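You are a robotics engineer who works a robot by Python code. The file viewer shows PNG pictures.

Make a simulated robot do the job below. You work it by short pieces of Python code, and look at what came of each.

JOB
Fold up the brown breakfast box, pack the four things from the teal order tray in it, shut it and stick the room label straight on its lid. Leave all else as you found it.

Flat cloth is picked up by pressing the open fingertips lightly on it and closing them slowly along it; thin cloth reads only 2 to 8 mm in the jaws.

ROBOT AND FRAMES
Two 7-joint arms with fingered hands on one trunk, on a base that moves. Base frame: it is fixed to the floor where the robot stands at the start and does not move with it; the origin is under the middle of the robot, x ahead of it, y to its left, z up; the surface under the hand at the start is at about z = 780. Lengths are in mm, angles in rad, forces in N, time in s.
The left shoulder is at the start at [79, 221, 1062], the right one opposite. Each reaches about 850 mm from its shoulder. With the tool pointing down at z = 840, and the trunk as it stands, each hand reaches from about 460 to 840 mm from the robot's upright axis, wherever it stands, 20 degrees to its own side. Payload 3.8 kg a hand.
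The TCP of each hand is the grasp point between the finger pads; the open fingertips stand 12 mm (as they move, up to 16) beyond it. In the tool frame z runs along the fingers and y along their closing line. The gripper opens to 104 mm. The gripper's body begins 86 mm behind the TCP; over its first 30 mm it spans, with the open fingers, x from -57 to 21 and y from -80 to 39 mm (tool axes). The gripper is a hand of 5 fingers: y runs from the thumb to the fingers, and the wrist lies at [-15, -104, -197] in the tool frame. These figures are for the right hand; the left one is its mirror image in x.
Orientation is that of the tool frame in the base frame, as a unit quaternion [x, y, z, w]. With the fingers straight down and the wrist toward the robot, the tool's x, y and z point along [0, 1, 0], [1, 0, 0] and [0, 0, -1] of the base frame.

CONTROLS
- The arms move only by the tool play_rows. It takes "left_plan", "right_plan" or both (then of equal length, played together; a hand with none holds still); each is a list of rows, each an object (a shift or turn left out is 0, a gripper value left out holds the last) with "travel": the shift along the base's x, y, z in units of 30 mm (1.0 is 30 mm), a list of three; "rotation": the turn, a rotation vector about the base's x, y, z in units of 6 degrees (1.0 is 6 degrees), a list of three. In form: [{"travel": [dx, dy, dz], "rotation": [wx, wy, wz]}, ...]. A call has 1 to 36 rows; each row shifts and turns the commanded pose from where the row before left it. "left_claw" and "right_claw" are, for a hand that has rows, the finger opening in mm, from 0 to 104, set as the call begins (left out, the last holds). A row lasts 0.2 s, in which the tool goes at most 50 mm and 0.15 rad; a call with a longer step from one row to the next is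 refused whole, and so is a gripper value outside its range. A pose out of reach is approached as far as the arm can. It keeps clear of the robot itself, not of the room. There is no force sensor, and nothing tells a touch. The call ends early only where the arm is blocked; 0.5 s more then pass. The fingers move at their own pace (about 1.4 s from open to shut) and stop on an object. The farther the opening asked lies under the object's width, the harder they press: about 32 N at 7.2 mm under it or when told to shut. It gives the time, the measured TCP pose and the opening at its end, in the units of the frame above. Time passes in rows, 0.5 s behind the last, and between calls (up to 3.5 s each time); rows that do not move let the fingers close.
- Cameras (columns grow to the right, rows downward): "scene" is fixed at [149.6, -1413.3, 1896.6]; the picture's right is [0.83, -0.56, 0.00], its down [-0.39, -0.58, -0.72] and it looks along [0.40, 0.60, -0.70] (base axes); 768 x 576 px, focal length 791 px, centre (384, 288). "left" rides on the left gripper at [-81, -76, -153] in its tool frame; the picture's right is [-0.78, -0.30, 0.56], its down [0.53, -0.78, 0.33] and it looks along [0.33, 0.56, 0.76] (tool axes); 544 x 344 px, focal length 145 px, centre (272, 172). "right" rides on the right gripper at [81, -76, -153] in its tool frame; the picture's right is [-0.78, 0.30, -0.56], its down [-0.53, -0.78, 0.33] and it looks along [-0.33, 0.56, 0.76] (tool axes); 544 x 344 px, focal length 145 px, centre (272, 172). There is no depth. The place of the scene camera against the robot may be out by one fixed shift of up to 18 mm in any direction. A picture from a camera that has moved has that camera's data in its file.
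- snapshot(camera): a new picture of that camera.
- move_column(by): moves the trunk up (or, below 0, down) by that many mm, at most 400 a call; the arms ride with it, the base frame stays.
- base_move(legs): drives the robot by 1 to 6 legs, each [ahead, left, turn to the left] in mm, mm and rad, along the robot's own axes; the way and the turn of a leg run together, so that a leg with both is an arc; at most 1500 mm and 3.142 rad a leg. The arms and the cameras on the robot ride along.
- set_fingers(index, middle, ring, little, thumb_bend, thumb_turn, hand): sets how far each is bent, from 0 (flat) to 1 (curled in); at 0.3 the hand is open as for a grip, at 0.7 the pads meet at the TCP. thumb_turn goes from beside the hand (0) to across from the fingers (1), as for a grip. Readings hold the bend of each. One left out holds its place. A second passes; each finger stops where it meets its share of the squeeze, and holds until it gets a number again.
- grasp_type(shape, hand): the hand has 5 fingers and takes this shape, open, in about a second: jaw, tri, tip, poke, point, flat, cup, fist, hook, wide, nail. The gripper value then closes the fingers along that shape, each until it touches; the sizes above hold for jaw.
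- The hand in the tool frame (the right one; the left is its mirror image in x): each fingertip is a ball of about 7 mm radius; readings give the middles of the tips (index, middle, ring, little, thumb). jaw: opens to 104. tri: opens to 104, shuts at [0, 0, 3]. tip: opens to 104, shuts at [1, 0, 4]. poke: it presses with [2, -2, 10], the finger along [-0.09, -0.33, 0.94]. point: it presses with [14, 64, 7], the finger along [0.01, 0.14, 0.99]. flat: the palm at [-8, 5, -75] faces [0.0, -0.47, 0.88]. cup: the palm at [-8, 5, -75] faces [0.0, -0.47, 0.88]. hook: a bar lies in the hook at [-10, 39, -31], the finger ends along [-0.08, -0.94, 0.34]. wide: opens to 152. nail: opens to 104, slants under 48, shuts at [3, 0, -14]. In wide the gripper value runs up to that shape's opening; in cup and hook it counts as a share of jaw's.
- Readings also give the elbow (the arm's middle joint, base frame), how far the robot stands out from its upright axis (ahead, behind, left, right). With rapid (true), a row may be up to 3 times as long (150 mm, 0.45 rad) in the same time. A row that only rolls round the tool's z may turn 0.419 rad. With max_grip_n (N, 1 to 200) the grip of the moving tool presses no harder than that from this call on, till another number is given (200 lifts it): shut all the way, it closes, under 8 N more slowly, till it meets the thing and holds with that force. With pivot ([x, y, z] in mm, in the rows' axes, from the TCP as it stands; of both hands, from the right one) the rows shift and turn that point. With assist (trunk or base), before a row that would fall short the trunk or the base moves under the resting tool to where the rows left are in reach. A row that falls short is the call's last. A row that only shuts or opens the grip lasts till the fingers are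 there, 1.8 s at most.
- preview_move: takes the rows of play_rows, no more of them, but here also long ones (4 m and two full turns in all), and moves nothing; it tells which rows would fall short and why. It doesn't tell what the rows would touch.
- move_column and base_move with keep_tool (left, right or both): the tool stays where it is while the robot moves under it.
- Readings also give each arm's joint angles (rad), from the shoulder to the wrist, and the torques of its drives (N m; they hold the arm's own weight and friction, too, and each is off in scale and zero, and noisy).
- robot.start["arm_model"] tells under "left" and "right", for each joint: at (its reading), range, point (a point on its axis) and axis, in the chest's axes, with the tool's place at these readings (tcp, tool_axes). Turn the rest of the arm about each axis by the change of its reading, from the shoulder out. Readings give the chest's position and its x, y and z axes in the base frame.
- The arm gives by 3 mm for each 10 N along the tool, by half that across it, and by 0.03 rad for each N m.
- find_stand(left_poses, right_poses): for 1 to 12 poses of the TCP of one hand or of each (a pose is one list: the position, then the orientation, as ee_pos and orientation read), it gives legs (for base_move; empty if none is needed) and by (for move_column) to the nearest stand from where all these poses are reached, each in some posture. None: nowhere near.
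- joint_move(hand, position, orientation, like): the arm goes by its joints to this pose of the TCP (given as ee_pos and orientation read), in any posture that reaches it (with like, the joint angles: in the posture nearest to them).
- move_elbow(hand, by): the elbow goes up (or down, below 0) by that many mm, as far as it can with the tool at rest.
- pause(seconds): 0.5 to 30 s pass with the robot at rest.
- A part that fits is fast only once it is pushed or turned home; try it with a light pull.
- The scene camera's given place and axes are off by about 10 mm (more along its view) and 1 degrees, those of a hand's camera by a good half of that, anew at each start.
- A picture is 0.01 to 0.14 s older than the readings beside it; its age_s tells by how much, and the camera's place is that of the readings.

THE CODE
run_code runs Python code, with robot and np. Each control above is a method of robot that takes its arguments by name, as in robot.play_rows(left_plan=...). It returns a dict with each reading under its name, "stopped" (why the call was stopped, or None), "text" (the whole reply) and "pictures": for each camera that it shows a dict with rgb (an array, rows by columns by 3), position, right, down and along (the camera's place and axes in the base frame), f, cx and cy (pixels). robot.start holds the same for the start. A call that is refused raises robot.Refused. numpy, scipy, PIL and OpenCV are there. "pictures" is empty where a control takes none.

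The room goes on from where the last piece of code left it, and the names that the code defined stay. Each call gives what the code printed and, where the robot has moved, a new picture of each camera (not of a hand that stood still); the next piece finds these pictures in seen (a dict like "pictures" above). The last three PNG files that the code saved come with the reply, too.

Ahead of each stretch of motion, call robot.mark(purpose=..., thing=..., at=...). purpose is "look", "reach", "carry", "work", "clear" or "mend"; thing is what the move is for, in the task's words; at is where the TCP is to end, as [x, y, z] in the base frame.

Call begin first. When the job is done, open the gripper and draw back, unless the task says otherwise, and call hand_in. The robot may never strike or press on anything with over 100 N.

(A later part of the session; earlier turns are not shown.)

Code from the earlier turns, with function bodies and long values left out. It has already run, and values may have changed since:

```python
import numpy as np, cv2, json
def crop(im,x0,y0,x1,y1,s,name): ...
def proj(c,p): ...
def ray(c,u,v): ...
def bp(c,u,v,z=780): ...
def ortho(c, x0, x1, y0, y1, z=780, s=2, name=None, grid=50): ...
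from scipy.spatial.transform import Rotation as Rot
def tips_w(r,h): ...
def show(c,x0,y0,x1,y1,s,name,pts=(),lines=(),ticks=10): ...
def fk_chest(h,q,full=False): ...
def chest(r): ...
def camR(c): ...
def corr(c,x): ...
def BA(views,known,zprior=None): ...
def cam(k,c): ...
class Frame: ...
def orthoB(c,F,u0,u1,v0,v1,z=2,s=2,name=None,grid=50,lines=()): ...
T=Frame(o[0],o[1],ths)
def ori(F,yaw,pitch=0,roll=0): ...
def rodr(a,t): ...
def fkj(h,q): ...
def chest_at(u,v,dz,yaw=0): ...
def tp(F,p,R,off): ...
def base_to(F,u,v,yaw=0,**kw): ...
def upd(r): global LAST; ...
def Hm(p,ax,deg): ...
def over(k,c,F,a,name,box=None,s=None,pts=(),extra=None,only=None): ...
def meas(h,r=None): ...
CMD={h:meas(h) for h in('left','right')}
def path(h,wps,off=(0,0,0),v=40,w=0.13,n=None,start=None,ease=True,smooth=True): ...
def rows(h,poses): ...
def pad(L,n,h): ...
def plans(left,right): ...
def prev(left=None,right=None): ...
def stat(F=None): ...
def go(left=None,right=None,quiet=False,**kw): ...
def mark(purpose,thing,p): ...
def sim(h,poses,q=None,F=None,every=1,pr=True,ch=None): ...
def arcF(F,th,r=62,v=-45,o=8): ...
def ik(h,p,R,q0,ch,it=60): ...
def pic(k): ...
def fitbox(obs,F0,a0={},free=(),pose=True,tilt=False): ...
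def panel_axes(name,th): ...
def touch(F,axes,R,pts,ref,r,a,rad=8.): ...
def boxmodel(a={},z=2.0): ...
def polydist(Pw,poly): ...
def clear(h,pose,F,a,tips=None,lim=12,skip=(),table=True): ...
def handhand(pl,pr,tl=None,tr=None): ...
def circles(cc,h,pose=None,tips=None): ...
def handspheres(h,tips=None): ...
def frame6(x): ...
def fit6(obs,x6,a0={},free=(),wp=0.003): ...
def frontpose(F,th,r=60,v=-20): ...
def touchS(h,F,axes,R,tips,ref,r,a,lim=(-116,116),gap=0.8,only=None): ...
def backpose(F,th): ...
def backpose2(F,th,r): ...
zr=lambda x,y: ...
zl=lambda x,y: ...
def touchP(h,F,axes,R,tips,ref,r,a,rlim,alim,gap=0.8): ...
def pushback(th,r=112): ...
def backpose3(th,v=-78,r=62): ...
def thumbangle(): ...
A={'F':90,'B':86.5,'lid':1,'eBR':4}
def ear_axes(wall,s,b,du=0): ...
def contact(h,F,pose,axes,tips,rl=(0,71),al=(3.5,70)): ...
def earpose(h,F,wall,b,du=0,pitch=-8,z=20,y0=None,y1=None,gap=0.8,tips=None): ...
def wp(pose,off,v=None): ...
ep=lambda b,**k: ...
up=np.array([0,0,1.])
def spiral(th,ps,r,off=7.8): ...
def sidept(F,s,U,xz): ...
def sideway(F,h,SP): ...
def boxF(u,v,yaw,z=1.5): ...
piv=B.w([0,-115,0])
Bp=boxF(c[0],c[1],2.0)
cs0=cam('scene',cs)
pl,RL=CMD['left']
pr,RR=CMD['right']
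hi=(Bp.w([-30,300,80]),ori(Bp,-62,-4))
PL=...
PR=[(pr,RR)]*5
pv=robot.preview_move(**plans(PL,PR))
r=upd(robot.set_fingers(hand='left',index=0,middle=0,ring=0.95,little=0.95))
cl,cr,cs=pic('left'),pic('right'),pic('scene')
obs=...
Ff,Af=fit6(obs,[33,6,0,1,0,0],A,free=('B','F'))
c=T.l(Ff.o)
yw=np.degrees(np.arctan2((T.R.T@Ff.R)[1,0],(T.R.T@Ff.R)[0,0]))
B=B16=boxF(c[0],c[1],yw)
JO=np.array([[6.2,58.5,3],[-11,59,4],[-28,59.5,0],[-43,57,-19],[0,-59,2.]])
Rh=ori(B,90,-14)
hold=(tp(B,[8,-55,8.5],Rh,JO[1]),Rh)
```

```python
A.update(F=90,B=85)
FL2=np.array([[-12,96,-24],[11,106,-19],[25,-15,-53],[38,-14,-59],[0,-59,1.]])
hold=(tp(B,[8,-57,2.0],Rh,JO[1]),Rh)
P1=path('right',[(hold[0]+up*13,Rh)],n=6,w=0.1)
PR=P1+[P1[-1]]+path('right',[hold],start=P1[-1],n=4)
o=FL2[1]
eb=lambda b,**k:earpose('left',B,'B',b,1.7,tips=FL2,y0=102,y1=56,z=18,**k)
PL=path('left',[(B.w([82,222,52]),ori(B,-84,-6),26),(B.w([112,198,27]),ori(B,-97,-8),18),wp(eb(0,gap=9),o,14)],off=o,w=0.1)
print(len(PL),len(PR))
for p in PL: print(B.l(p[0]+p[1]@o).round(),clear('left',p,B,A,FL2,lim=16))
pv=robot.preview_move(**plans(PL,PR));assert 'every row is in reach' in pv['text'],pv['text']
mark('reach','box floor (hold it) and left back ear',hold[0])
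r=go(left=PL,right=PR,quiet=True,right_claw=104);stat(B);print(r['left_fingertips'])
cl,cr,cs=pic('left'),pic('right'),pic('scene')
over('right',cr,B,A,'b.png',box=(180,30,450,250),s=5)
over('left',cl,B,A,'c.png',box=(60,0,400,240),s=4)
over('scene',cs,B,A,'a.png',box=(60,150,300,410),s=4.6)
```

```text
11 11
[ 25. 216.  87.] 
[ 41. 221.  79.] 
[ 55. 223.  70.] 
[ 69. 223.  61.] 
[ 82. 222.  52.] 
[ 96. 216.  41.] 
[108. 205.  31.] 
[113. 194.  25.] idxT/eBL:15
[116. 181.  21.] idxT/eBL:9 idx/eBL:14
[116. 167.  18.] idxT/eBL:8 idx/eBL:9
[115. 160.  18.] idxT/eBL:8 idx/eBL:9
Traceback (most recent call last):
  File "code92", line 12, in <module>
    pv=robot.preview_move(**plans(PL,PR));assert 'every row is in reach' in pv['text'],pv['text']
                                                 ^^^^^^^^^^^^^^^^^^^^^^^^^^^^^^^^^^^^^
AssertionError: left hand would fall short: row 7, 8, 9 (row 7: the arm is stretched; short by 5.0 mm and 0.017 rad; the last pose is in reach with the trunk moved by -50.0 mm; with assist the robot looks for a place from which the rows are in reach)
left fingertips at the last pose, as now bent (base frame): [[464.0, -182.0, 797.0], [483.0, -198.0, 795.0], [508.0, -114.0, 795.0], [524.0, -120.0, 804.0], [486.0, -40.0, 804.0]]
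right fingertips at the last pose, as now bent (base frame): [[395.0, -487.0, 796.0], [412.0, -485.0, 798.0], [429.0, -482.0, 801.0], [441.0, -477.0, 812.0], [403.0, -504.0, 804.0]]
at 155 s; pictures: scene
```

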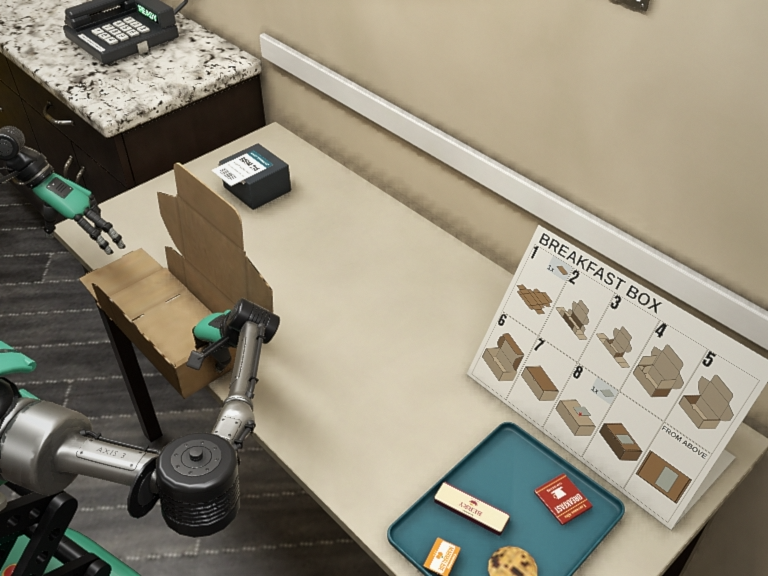

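```python
eb=lambda b,**k:earpose('left',B,'B',b,1.7,tips=FL2,y0=94,y1=56,z=18,**k)
PL=path('left',[(B.w([82,222,52]),ori(B,-78,-6),26),(B.w([111,198,27]),ori(B,-88,-8),18),wp(eb(0,gap=8),o,14)],off=o,w=0.1)
for p in PL[5:]: print(B.l(p[0]+p[1]@o).round(),clear('left',p,B,A,FL2,lim=16))
pv=robot.preview_move(**plans(PL,PR));assert 'every row is in reach' in pv['text'],pv['text']
mark('reach','box floor (hold it) and left back ear',hold[0])
r=go(left=PL,right=PR,quiet=True,right_claw=104);stat(B);print(r['left_fingertips'])
cl,cr,cs=pic('left'),pic('right'),pic('scene')
over('right',cr,B,A,'b.png',box=(180,30,450,250),s=5)
over('left',cl,B,A,'c.png',box=(60,0,400,240),s=4)
over('scene',cs,B,A,'a.png',box=(60,150,300,410),s=4.6)
```

```text
[107. 204.  31.] 
[113. 193.  25.] idxT/eBL:11
[116. 181.  21.] idxT/eBL:6 idx/eBL:10
[117. 167.  18.] idx/eBL:7 idxT/eBL:7
[116. 160.  18.] idx/eBL:7 idxT/eBL:7
Traceback (most recent call last):
  File "code93", line 5, in <module>
    pv=robot.preview_move(**plans(PL,PR));assert 'every row is in reach' in pv['text'],pv['text']
                                                 ^^^^^^^^^^^^^^^^^^^^^^^^^^^^^^^^^^^^^
AssertionError: left hand would fall short: row 10 (row 10: the arm is stretched; short by 8.0 mm and 0.017 rad; the last pose is in reach with the trunk moved by -150.0 mm; with assist the robot looks for a place from which the rows are in reach)
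left fingertips at the last pose, as now bent (base frame): [[461.0, -185.0, 797.0], [483.0, -198.0, 795.0], [495.0, -112.0, 794.0], [511.0, -115.0, 804.0], [463.0, -41.0, 804.0]]
right fingertips at the last pose, as now bent (base frame): [[395.0, -487.0, 796.0], [412.0, -485.0, 798.0], [429.0, -482.0, 801.0], [441.0, -477.0, 812.0], [403.0, -504.0, 804.0]]
at 155 s; pictures: scene
```

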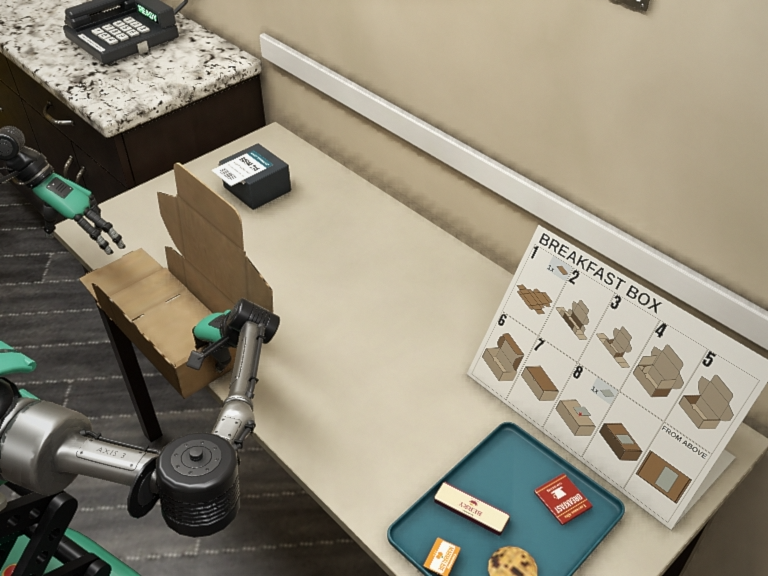

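```python
eb=lambda b,**k:earpose('left',B,'B',b,1.7,tips=FL2,y0=85,y1=58,z=18,**k)
PL=path('left',[(B.w([82,222,52]),ori(B,-74,-6),26),(B.w([110,198,27]),ori(B,-82,-8),18),wp(eb(0,gap=7),o,14)],off=o,w=0.1)
for p in PL[5:]: print(B.l(p[0]+p[1]@o).round(),clear('left',p,B,A,FL2,lim=16))
for b in [0,15,30,45,60,75,90,105,120,141]:
    p=eb(b)
    print(b,B.l(p[0]+p[1]@o).round(),contact('left',B,p,ear_axes('B',1,b,1.7),FL2),'\n    ',clear('left',p,B,dict(A,eBL=b),FL2,skip=('eBL',),lim=10),handhand(p,hold,tl=FL2,tr=JO))
pv=robot.preview_move(**plans(PL,PR));assert 'every row is in reach' in pv['text'],pv['text']
mark('reach','box floor (hold it) and left back ear',hold[0])
r=go(left=PL,right=PR,quiet=True,right_claw=104);stat(B);print(r['left_fingertips'])
cl,cr,cs=pic('left'),pic('right'),pic('scene')
over('right',cr,B,A,'b.png',box=(180,30,450,250),s=5)
over('left',cl,B,A,'c.png',box=(60,0,400,240),s=4)
over('scene',cs,B,A,'a.png',box=(60,150,300,410),s=4.6)
```

```text
[108. 202.  29.] idxT/eBL:13
[113. 192.  24.] idxT/eBL:7 idx/eBL:13
[116. 180.  21.] idxT/eBL:6 idx/eBL:6
[118. 166.  18.] idx/eBL:5 idxT/eBL:7
[117. 160.  18.] idx/eBL:4 idxT/eBL:7
0 [111. 159.  18.] idx r68 z44 g0.8| idx r59 z34 g1.3| idx r76 z53 g1.7| 
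      idxT/mid:209
15 [ 96. 164.  18.] idxT r54 z24 g0.8| idx r62 z34 g2.0| idx r70 z44 g3.2| 
      idxT/mid:207
30 [ 82. 163.  18.] idxT r56 z24 g0.8| idx r64 z34 g3.6| idx r71 z44 g6.5| 
     midT/OL:10 idxT/mid:201
45 [ 68. 158.  18.] idxT r58 z24 g0.8| idx r64 z34 g5.0| idx r71 z44 g9.4| 
     midT/OL:9 idxT/mid:192
60 [ 52. 152.  18.] idxT r64 z24 g0.8| idx r69 z34 g6.3| midT r42 z18 g11.3| 
     midT/OL:9 idxT/mid:183
75 [ 39. 140.  18.] idxT r69 z24 g0.8| midT r45 z18 g6.4| idx r73 z34 g7.4| 
     midT/OL:9 idxT/mid:169
90 [ 29. 123.  18.] midT r50 z18 g0.8| idxT r75 z24 g1.2| mid r53 z30 g7.7| 
     midT/OL:9 idxT/mid:151
105 [ 25. 109.  18.] midT r53 z18 g0.8| idxT r78 z24 g7.2| mid r55 z30 g8.2| 
     midT/floor:9 idxT/mid:135
120 [27. 95. 18.] midT r55 z18 g0.8| mid r55 z30 g8.3| idxT r77 z24 g11.6| 
     midT/floor:9 idxT/mid:120
141 [37. 77. 18.] midT r56 z18 g0.8| mid r53 z30 g7.9| mid r51 z41 g15.6| 
     midT/floor:9 idxT/mid:101
left tcp [ 96.2 265.4  13.9] err [-0.9 -0.4 -0. ] rot [-0.3  0.  -0.3] w 143.8 bend [0.0, 0.0, 0.91, 0.87, 0.3, 0.97] 
   q [1.59, 0.325, -1.236, 0.737, 1.735, -1.492, -1.389] elb [-224.  353.  229.] 
   tips [[92.5, 166.3, 25.5], [115.8, 159.3, 18.0], [118.1, 280.9, 62.4], [128.6, 280.6, 57.9], [91.4, 324.2, 20.9]]
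right tcp [  -4.  -113.8   27.3] err [-1.  -0.5  7.1] rot [ 0.8 -0.6 -0.2] w 97.1 bend [0.3, 0.31, 0.3, 0.3, 0.35, 0.97] 
   q [1.916, 1.243, -1.806, 2.035, 1.759, -1.072, -0.59] elb [-177. -438.  287.] 
   tips [[-9.8, -56.8, 10.6], [6.0, -58.9, 10.8], [23.8, -56.1, 14.6], [38.9, -53.7, 33.1], [-4.4, -172.0, 39.5]]
[[-11.8, 96.0, -24.7], [10.8, 105.8, -18.5], [23.1, -20.1, -46.2], [33.5, -18.3, -42.0], [0.1, -59.4, 1.0]]
at 158 s; pictures: scene, right, left, b.png, c.png, a.png
```

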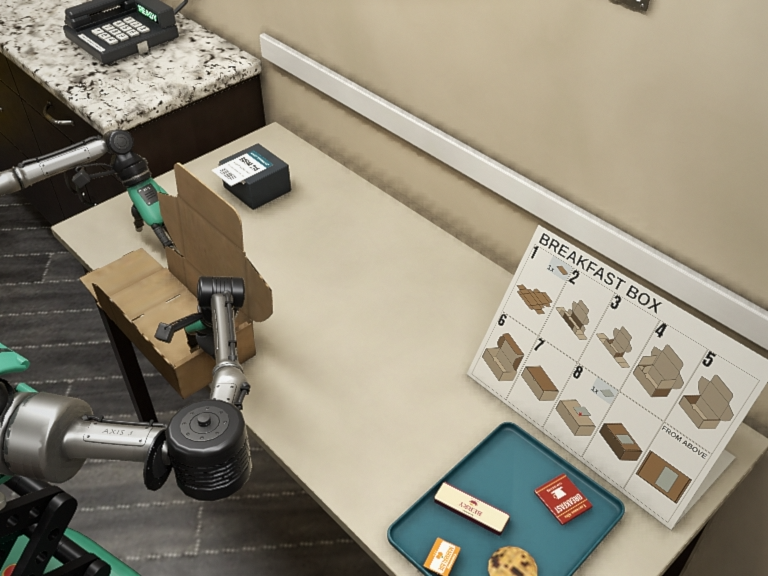

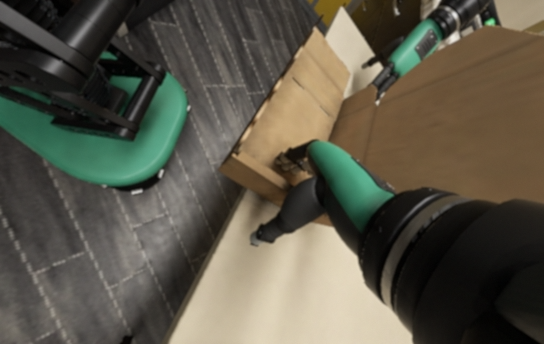

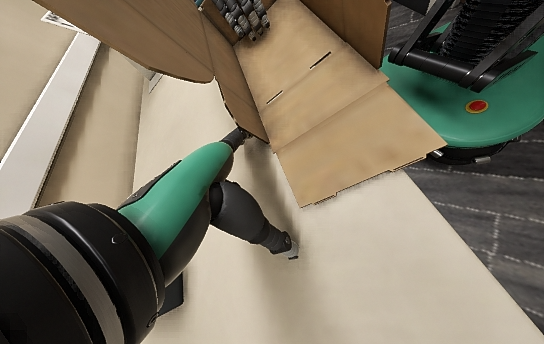

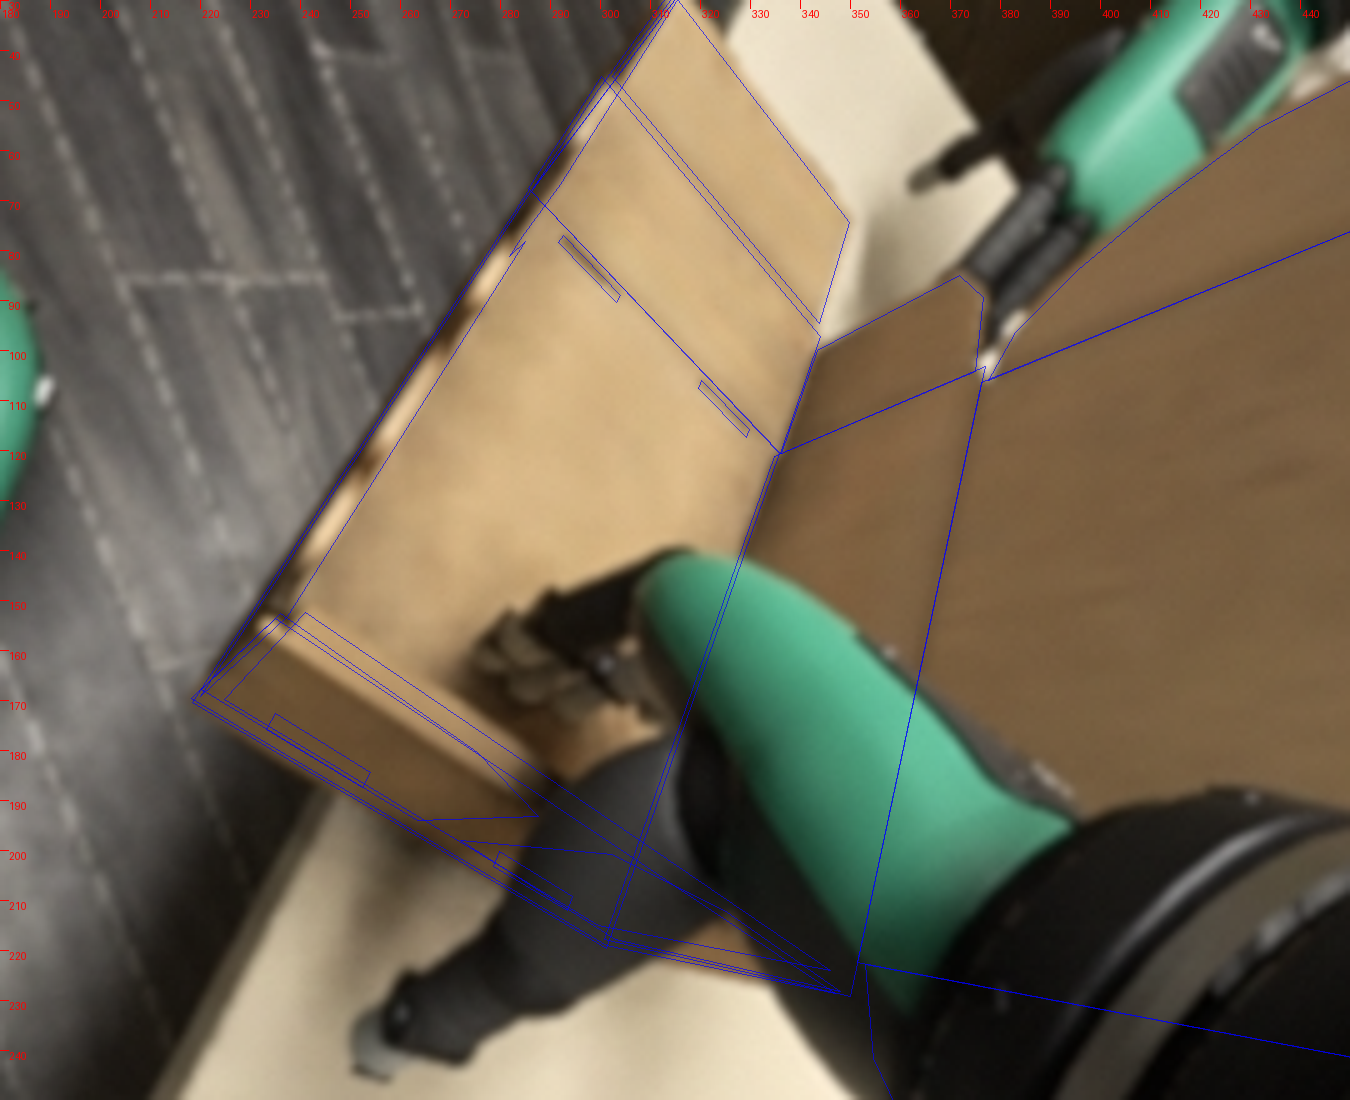

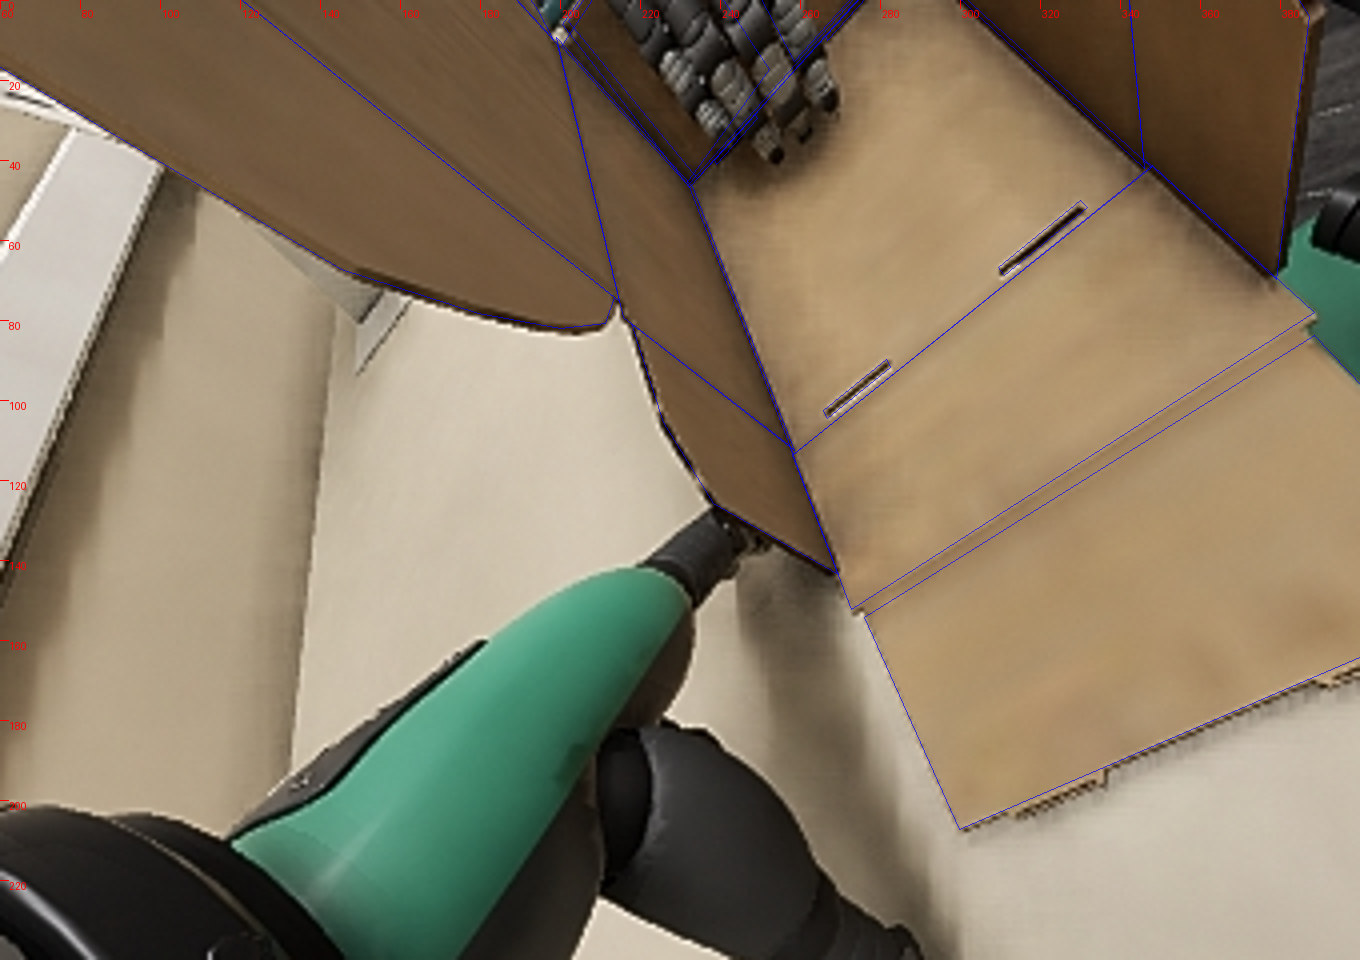

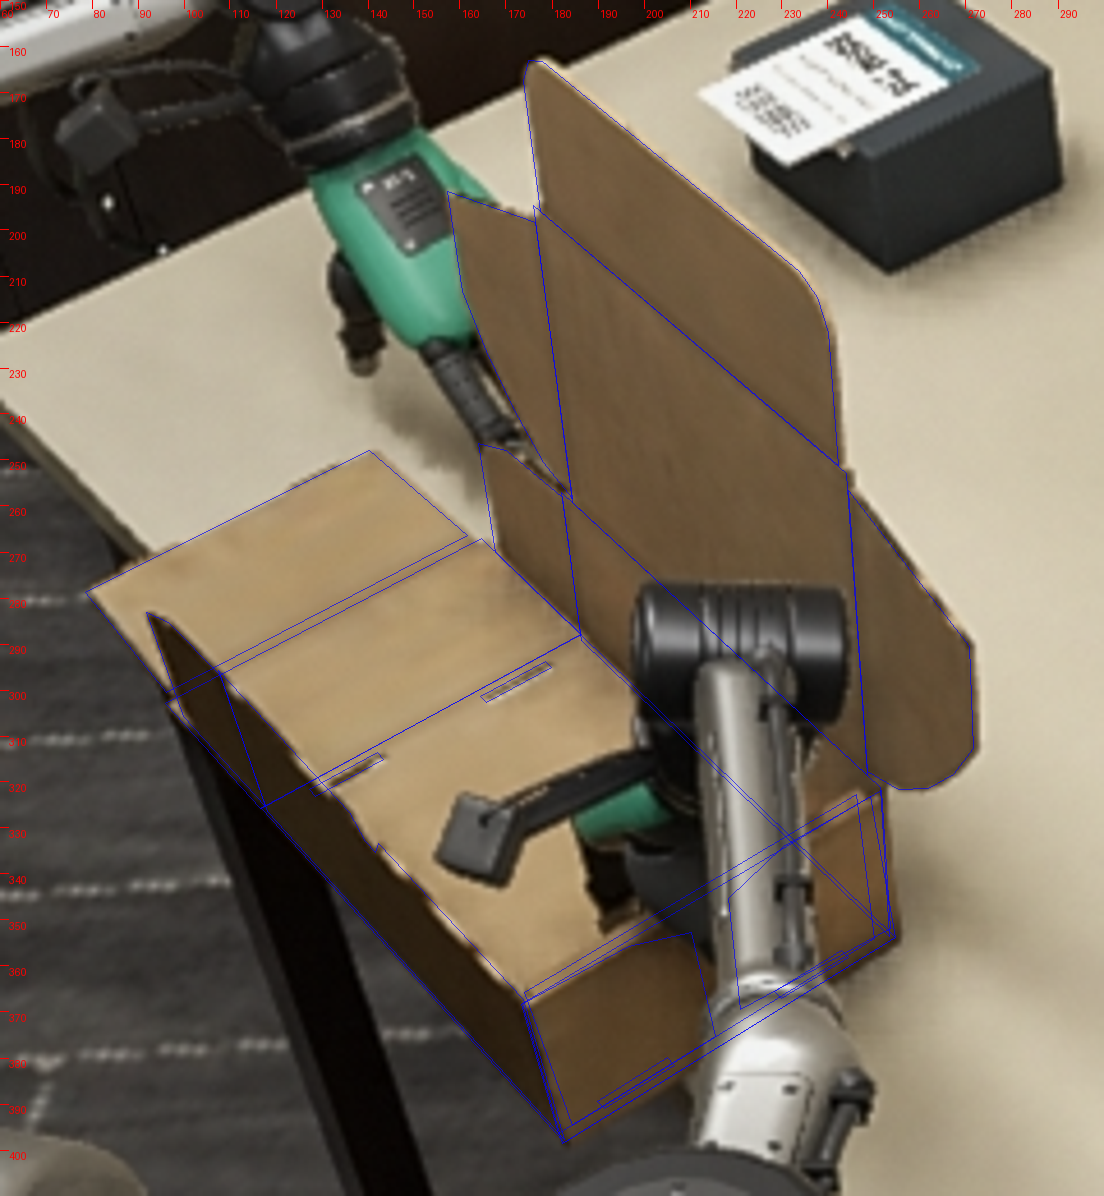

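```python
W=[wp(eb(b),o,16) for b in (10,35,55,75,95,115,128,141)]
Pb=path('left',W,off=o,v=40)
Pr=path('left',[(B.w([27,95,18]),ori(B,-59,-8),11),(B.w([21,121,18]),ori(B,-61,-8),13),(B.w([2,165,20]),ori(B,-66,-8),28)],off=o,start=Pb[-1])
P1=Pb+[Pb[-1]]+Pr;print(len(P1))
pv=robot.preview_move(**plans(P1,None));assert 'every row is in reach' in pv['text'],pv['text']
mark('work','left back ear of the box',Pb[-1][0])
r=go(left=P1,quiet=True);stat(B)
A.update(eBL=92)
cl,cr,cs=pic('left'),pic('right'),pic('scene')
over('right',cr,B,A,'b.png',box=(230,20,420,170),s=6)
over('left',cl,B,A,'c.png',box=(130,0,400,220),s=4.6)
over('scene',cs,B,A,'a.png',box=(60,150,300,410),s=4.6)
```

```text
19
left tcp [-53.6 258.1  14.7] err [-1.8 -0.8 -1.2] rot [-0.2 -0.1  0.1] w 143.6 bend [0.0, 0.0, 0.95, 0.95, 0.3, 0.97] 
   q [1.414, 0.974, -1.241, 1.822, 1.656, -1.201, -0.656] elb [-366.  481.  215.] 
   tips [[-24.2, 163.4, 26.2], [0.0, 164.5, 18.7], [-33.6, 274.7, 70.5], [-24.5, 276.9, 75.1], [-77.6, 312.0, 21.7]]
right tcp [  -3.  -113.7   26.1] err [ 0.  -0.4  5.9] rot [ 1.1 -0.9 -0.5] w 98.0 bend [0.3, 0.3, 0.3, 0.3, 0.35, 0.97] 
   q [2.004, 1.241, -1.894, 2.04, 1.777, -1.049, -0.588] elb [-176. -437.  296.] 
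   tips [[-8.4, -56.5, 9.6], [8.3, -56.1, 8.7], [25.2, -56.0, 13.7], [40.2, -53.8, 32.3], [-3.8, -171.9, 38.0]]
at 164 s; pictures: scene, left, b.png, c.png, a.png
```

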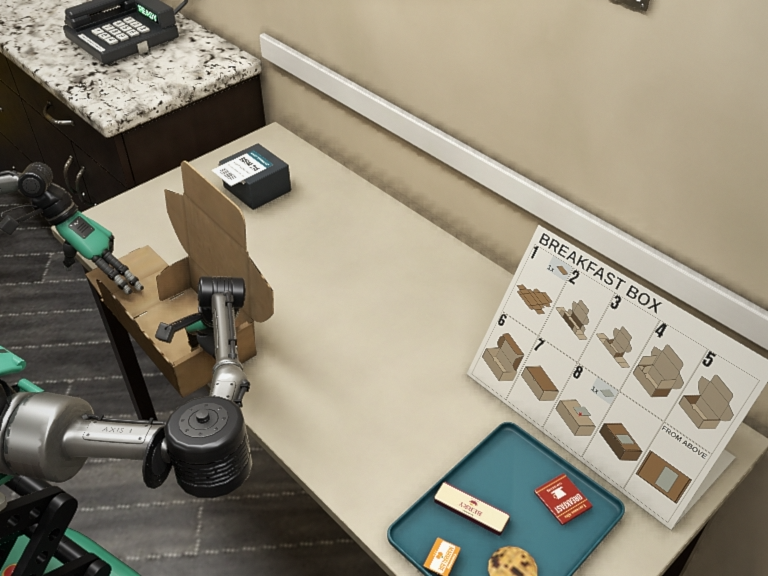

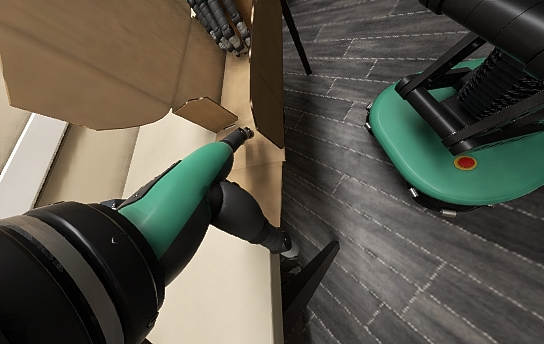

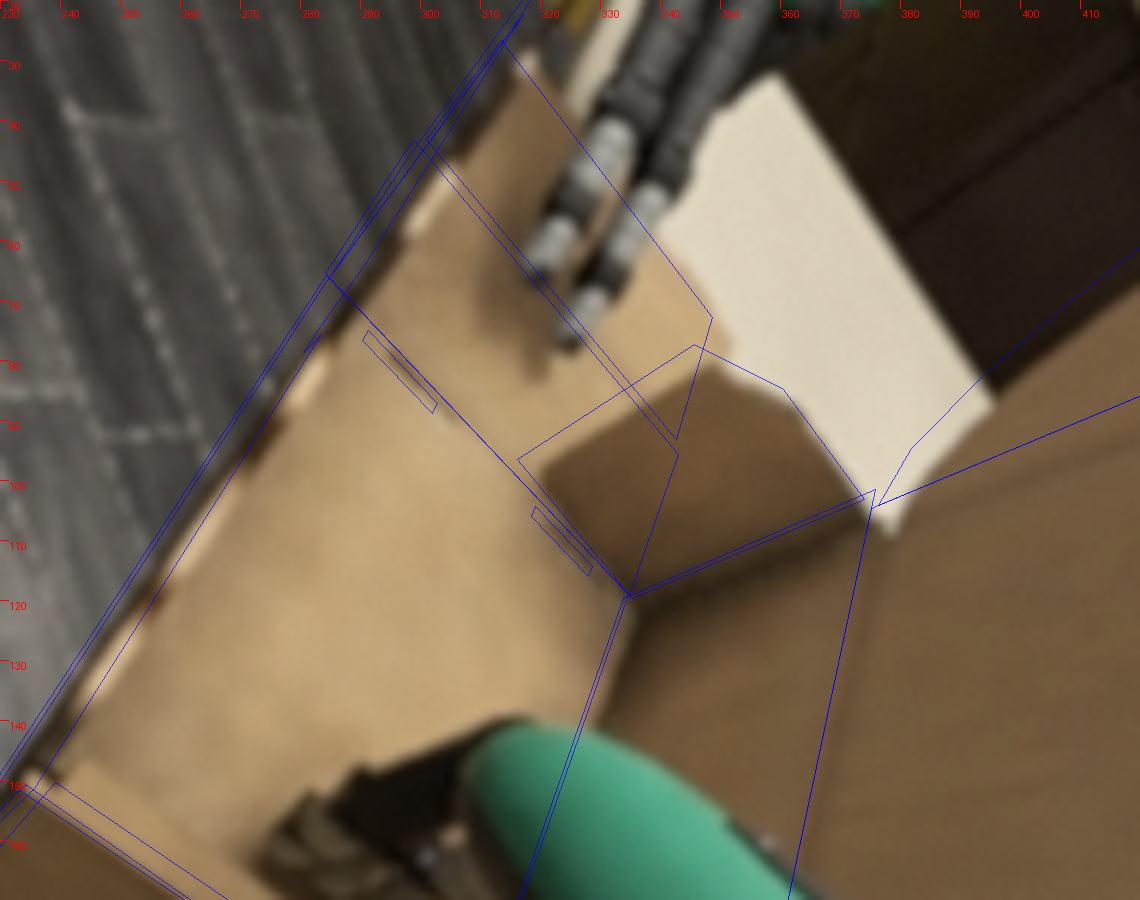

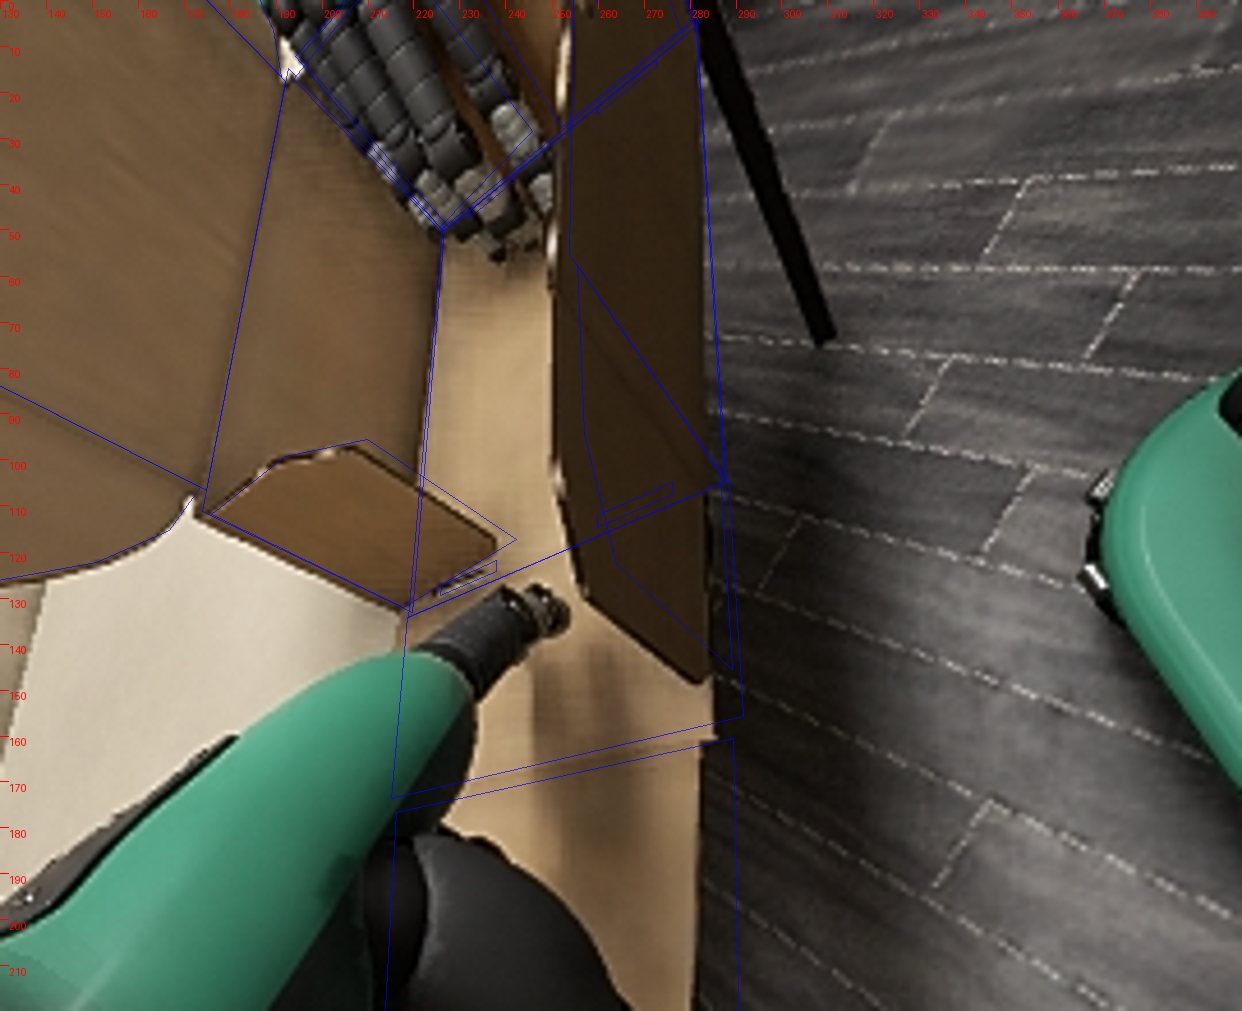

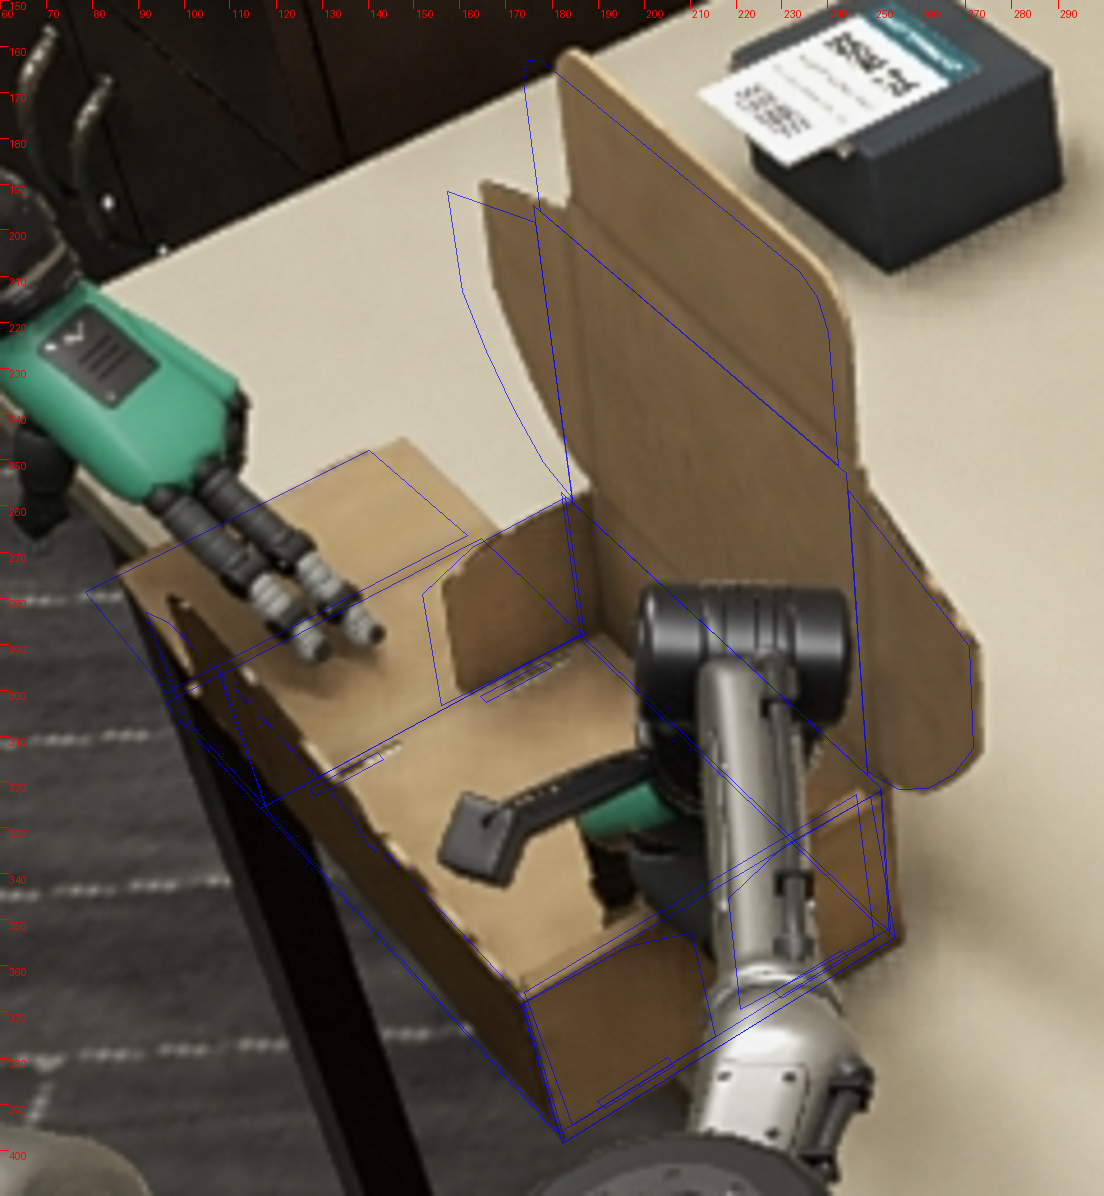

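```python
def fitbox(obs,free=(),x0=None):
    c=T.l(B.o);x0=x0 or [c[0],c[1],np.degrees(B.th-T.th),1,0,0]
    Ff,Af=fit6(obs,x0,A,free=free)
    c=T.l(Ff.o);M=T.R.T@Ff.R
    return boxF(c[0],c[1],np.degrees(np.arctan2(M[1,0],M[0,0]))),Af
S_=lambda x,y,x0=60,y0=150,s=4.6:(x0+x/s,y0+y/s)
obs=[('scene',cs,'IL',1,S_(116,568)),('scene',cs,'IL',2,S_(403,437)),('scene',cs,'floor',3,S_(565,1141)),('scene',cs,'floor',2,S_(897,938)),('scene',cs,'dL',5,S_(479,181)),('scene',cs,'eFL',2,S_(166,596)),('scene',cs,'eBL',2,S_(441,583)),
('left',cl,'OL',1,S_(718,739,130,0)),('left',cl,'eFL',1,S_(703,684,130,0)),('left',cl,'eBL',1,S_(497,542,130,0)),('left',cl,'eBL',2,S_(355,447,130,0)),('left',cl,'floor',1,S_(403,617,130,0)),
('right',cr,'eBL',1,S_(540,468,230,20,6)),('right',cr,'eBL',2,S_(712,364,230,20,6)),('right',cr,'IL',2,S_(732,342,230,20,6))]
B,Af=fitbox(obs,free=('B','F','eBL'));B17=B;A.update(Af)
for V_,U_ in((288,-70.5),(260,-71.7),(207,-74),(200,-77.5)): print(V_,T.l(B.w([U_,V_,0])).round(1))
over('scene',cs,B,A,'a.png',box=(60,150,300,410),s=4.6)
```

```text
u v yaw z pitch roll [34.7  7.4 -3.2  1.  -0.5  0.2] {'F': 90.7, 'B': 83.9, 'lid': 0.0, 'eBR': 90.0, 'eFR': 90.0, 'OR': 90.0, 'IR': 180.0, 'eBL': 92.2} res [-0.8  1.5 -1.1  0.1 -1.  -0.1  0.1  0.7 -0.3  0.3  0.1  0.4 -0.1  0.2 -1.4 -0.9 -0.1  0.9  0.4  0.7 -1.8 -0.  -1.5  0.1 -0.7  0.9  0.7  0.1 -0.   0.1]
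288 [-19.8 298.8   1.5]
260 [-22.5 270.9   1.5]
207 [-27.7 218.2   1.5]
200 [-31.6 211.4   1.5]
at 164 s; pictures: a.png
```

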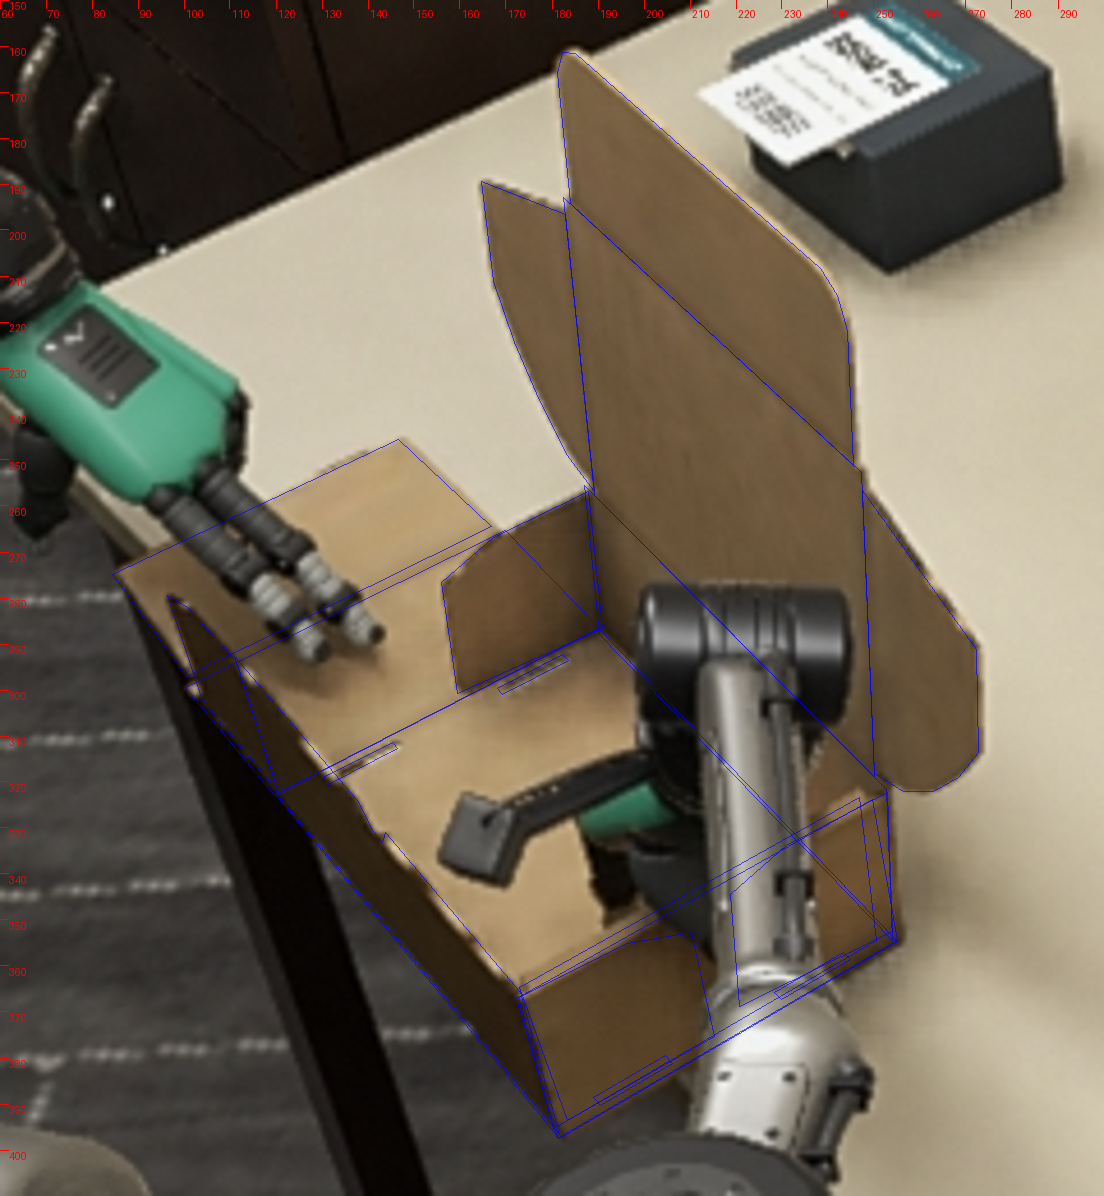

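```python
ep=lambda b,**k:earpose('left',B,'F',b,tips=FL2,y0=78,y1=120,z=18,**k)
W=[(B.w([-40,204,21]),ori(B,-72,-8)),(B.w([-84,206,20]),ori(B,-76,-8),30),(B.w([-96,183,19]),ori(B,-78,-8),24)]+[wp(ep(b),o,16) for b in (5,25,45,65,85,105,120,130,139)]
Pb=path('left',W,off=o,v=40)
Pr=path('left',[(B.w([-28,97,18]),ori(B,-116,-8),11),(B.w([-26,122,19]),ori(B,-108,-8),13),(B.w([-34,205,34]),ori(B,-86,-2),36)],off=o,start=Pb[-1])
for p in Pb[:6]: print(B.l(p[0]+p[1]@o).round(),clear('left',p,B,A,FL2,lim=14))
p=ep(139);print(contact('left',B,p,ear_axes('F',1,139,0),FL2),clear('left',p,B,dict(A,eFL=139),FL2,skip=('eFL',)),handhand(p,hold,tl=FL2,tr=JO))
PL=Pb+[Pb[-1]]*4+Pr
hz=lambda d:(hold[0]+up*d,hold[1])
PR=[hz(-2),hz(-4.5)]+[hz(-5)]*(len(Pb)-2)+[hz(-2),hz(2.6),hz(2.6),hz(2.6),hz(-1),hz(-3.5)]
print(len(PL),len(PR))
pv=robot.preview_move(**plans(PL,PR));assert 'every row is in reach' in pv['text'],pv['text']
mark('work','left front ear of the box',Pb[-1][0])
r=go(left=PL,right=PR,quiet=True);stat(B)
A.update(eFL=92)
cl,cr,cs=pic('left'),pic('right'),pic('scene')
over('right',cr,B,A,'b.png',box=(210,20,420,180),s=6)
over('left',cl,B,A,'c.png',box=(100,0,370,220),s=4.6)
over('scene',cs,B,A,'a.png',box=(60,150,300,410),s=4.6)
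```

```text
[-19. 185.  21.] midT/OL:12
[-45. 204.  21.] midT/IL:12 midT/OL:13 idxT/eFL:13
[-76. 206.  20.] midT/IL:12 midT/eFL:12 midT/OL:12
[-92. 194.  19.] midT/eFL:10
[-93. 178.  19.] midT/eFL:8 mid/eFL:9
[-77. 172.  18.] midT/eFL:-8 mid/eFL:-7 midT/OL:9
midT r57 z18 g0.8| idxT r32 z24 g2.0| mid r54 z30 g7.9| lit/eBL:6 ring/eBL:7 palm/eBL:9 midT/floor:9 thT/IL:11 midT/mid:113
27 21
left tcp [-52.9 310.1  20.8] err [-0.5 -0.4  2.1] rot [-0.2 -0.1  0.1] w 143.5 bend [0.0, 0.0, 0.95, 0.95, 0.3, 0.97] 
   q [1.414, 0.908, -1.176, 1.496, 1.909, -1.438, -1.288] elb [-372.  457.  209.] 
   tips [[-57.8, 212.8, 42.4], [-34.8, 203.2, 37.0], [-28.9, 324.6, 75.7], [-19.6, 324.0, 80.4], [-57.0, 369.4, 21.7]]
right tcp [  -3.1 -114.1   25.3] err [-0.4 -0.1  8.6] rot [ 1.9 -0.8  0. ] w 98.0 bend [0.3, 0.3, 0.3, 0.3, 0.35, 0.97] 
   q [1.991, 1.246, -1.885, 2.042, 1.789, -1.04, -0.609] elb [-167. -444.  289.] 
   tips [[-11.1, -57.1, 9.6], [6.0, -56.8, 9.2], [22.4, -55.1, 13.7], [37.3, -52.5, 32.3], [-1.2, -172.5, 36.4]]
at 173 s; pictures: scene, left, b.png, c.png, a.png
```

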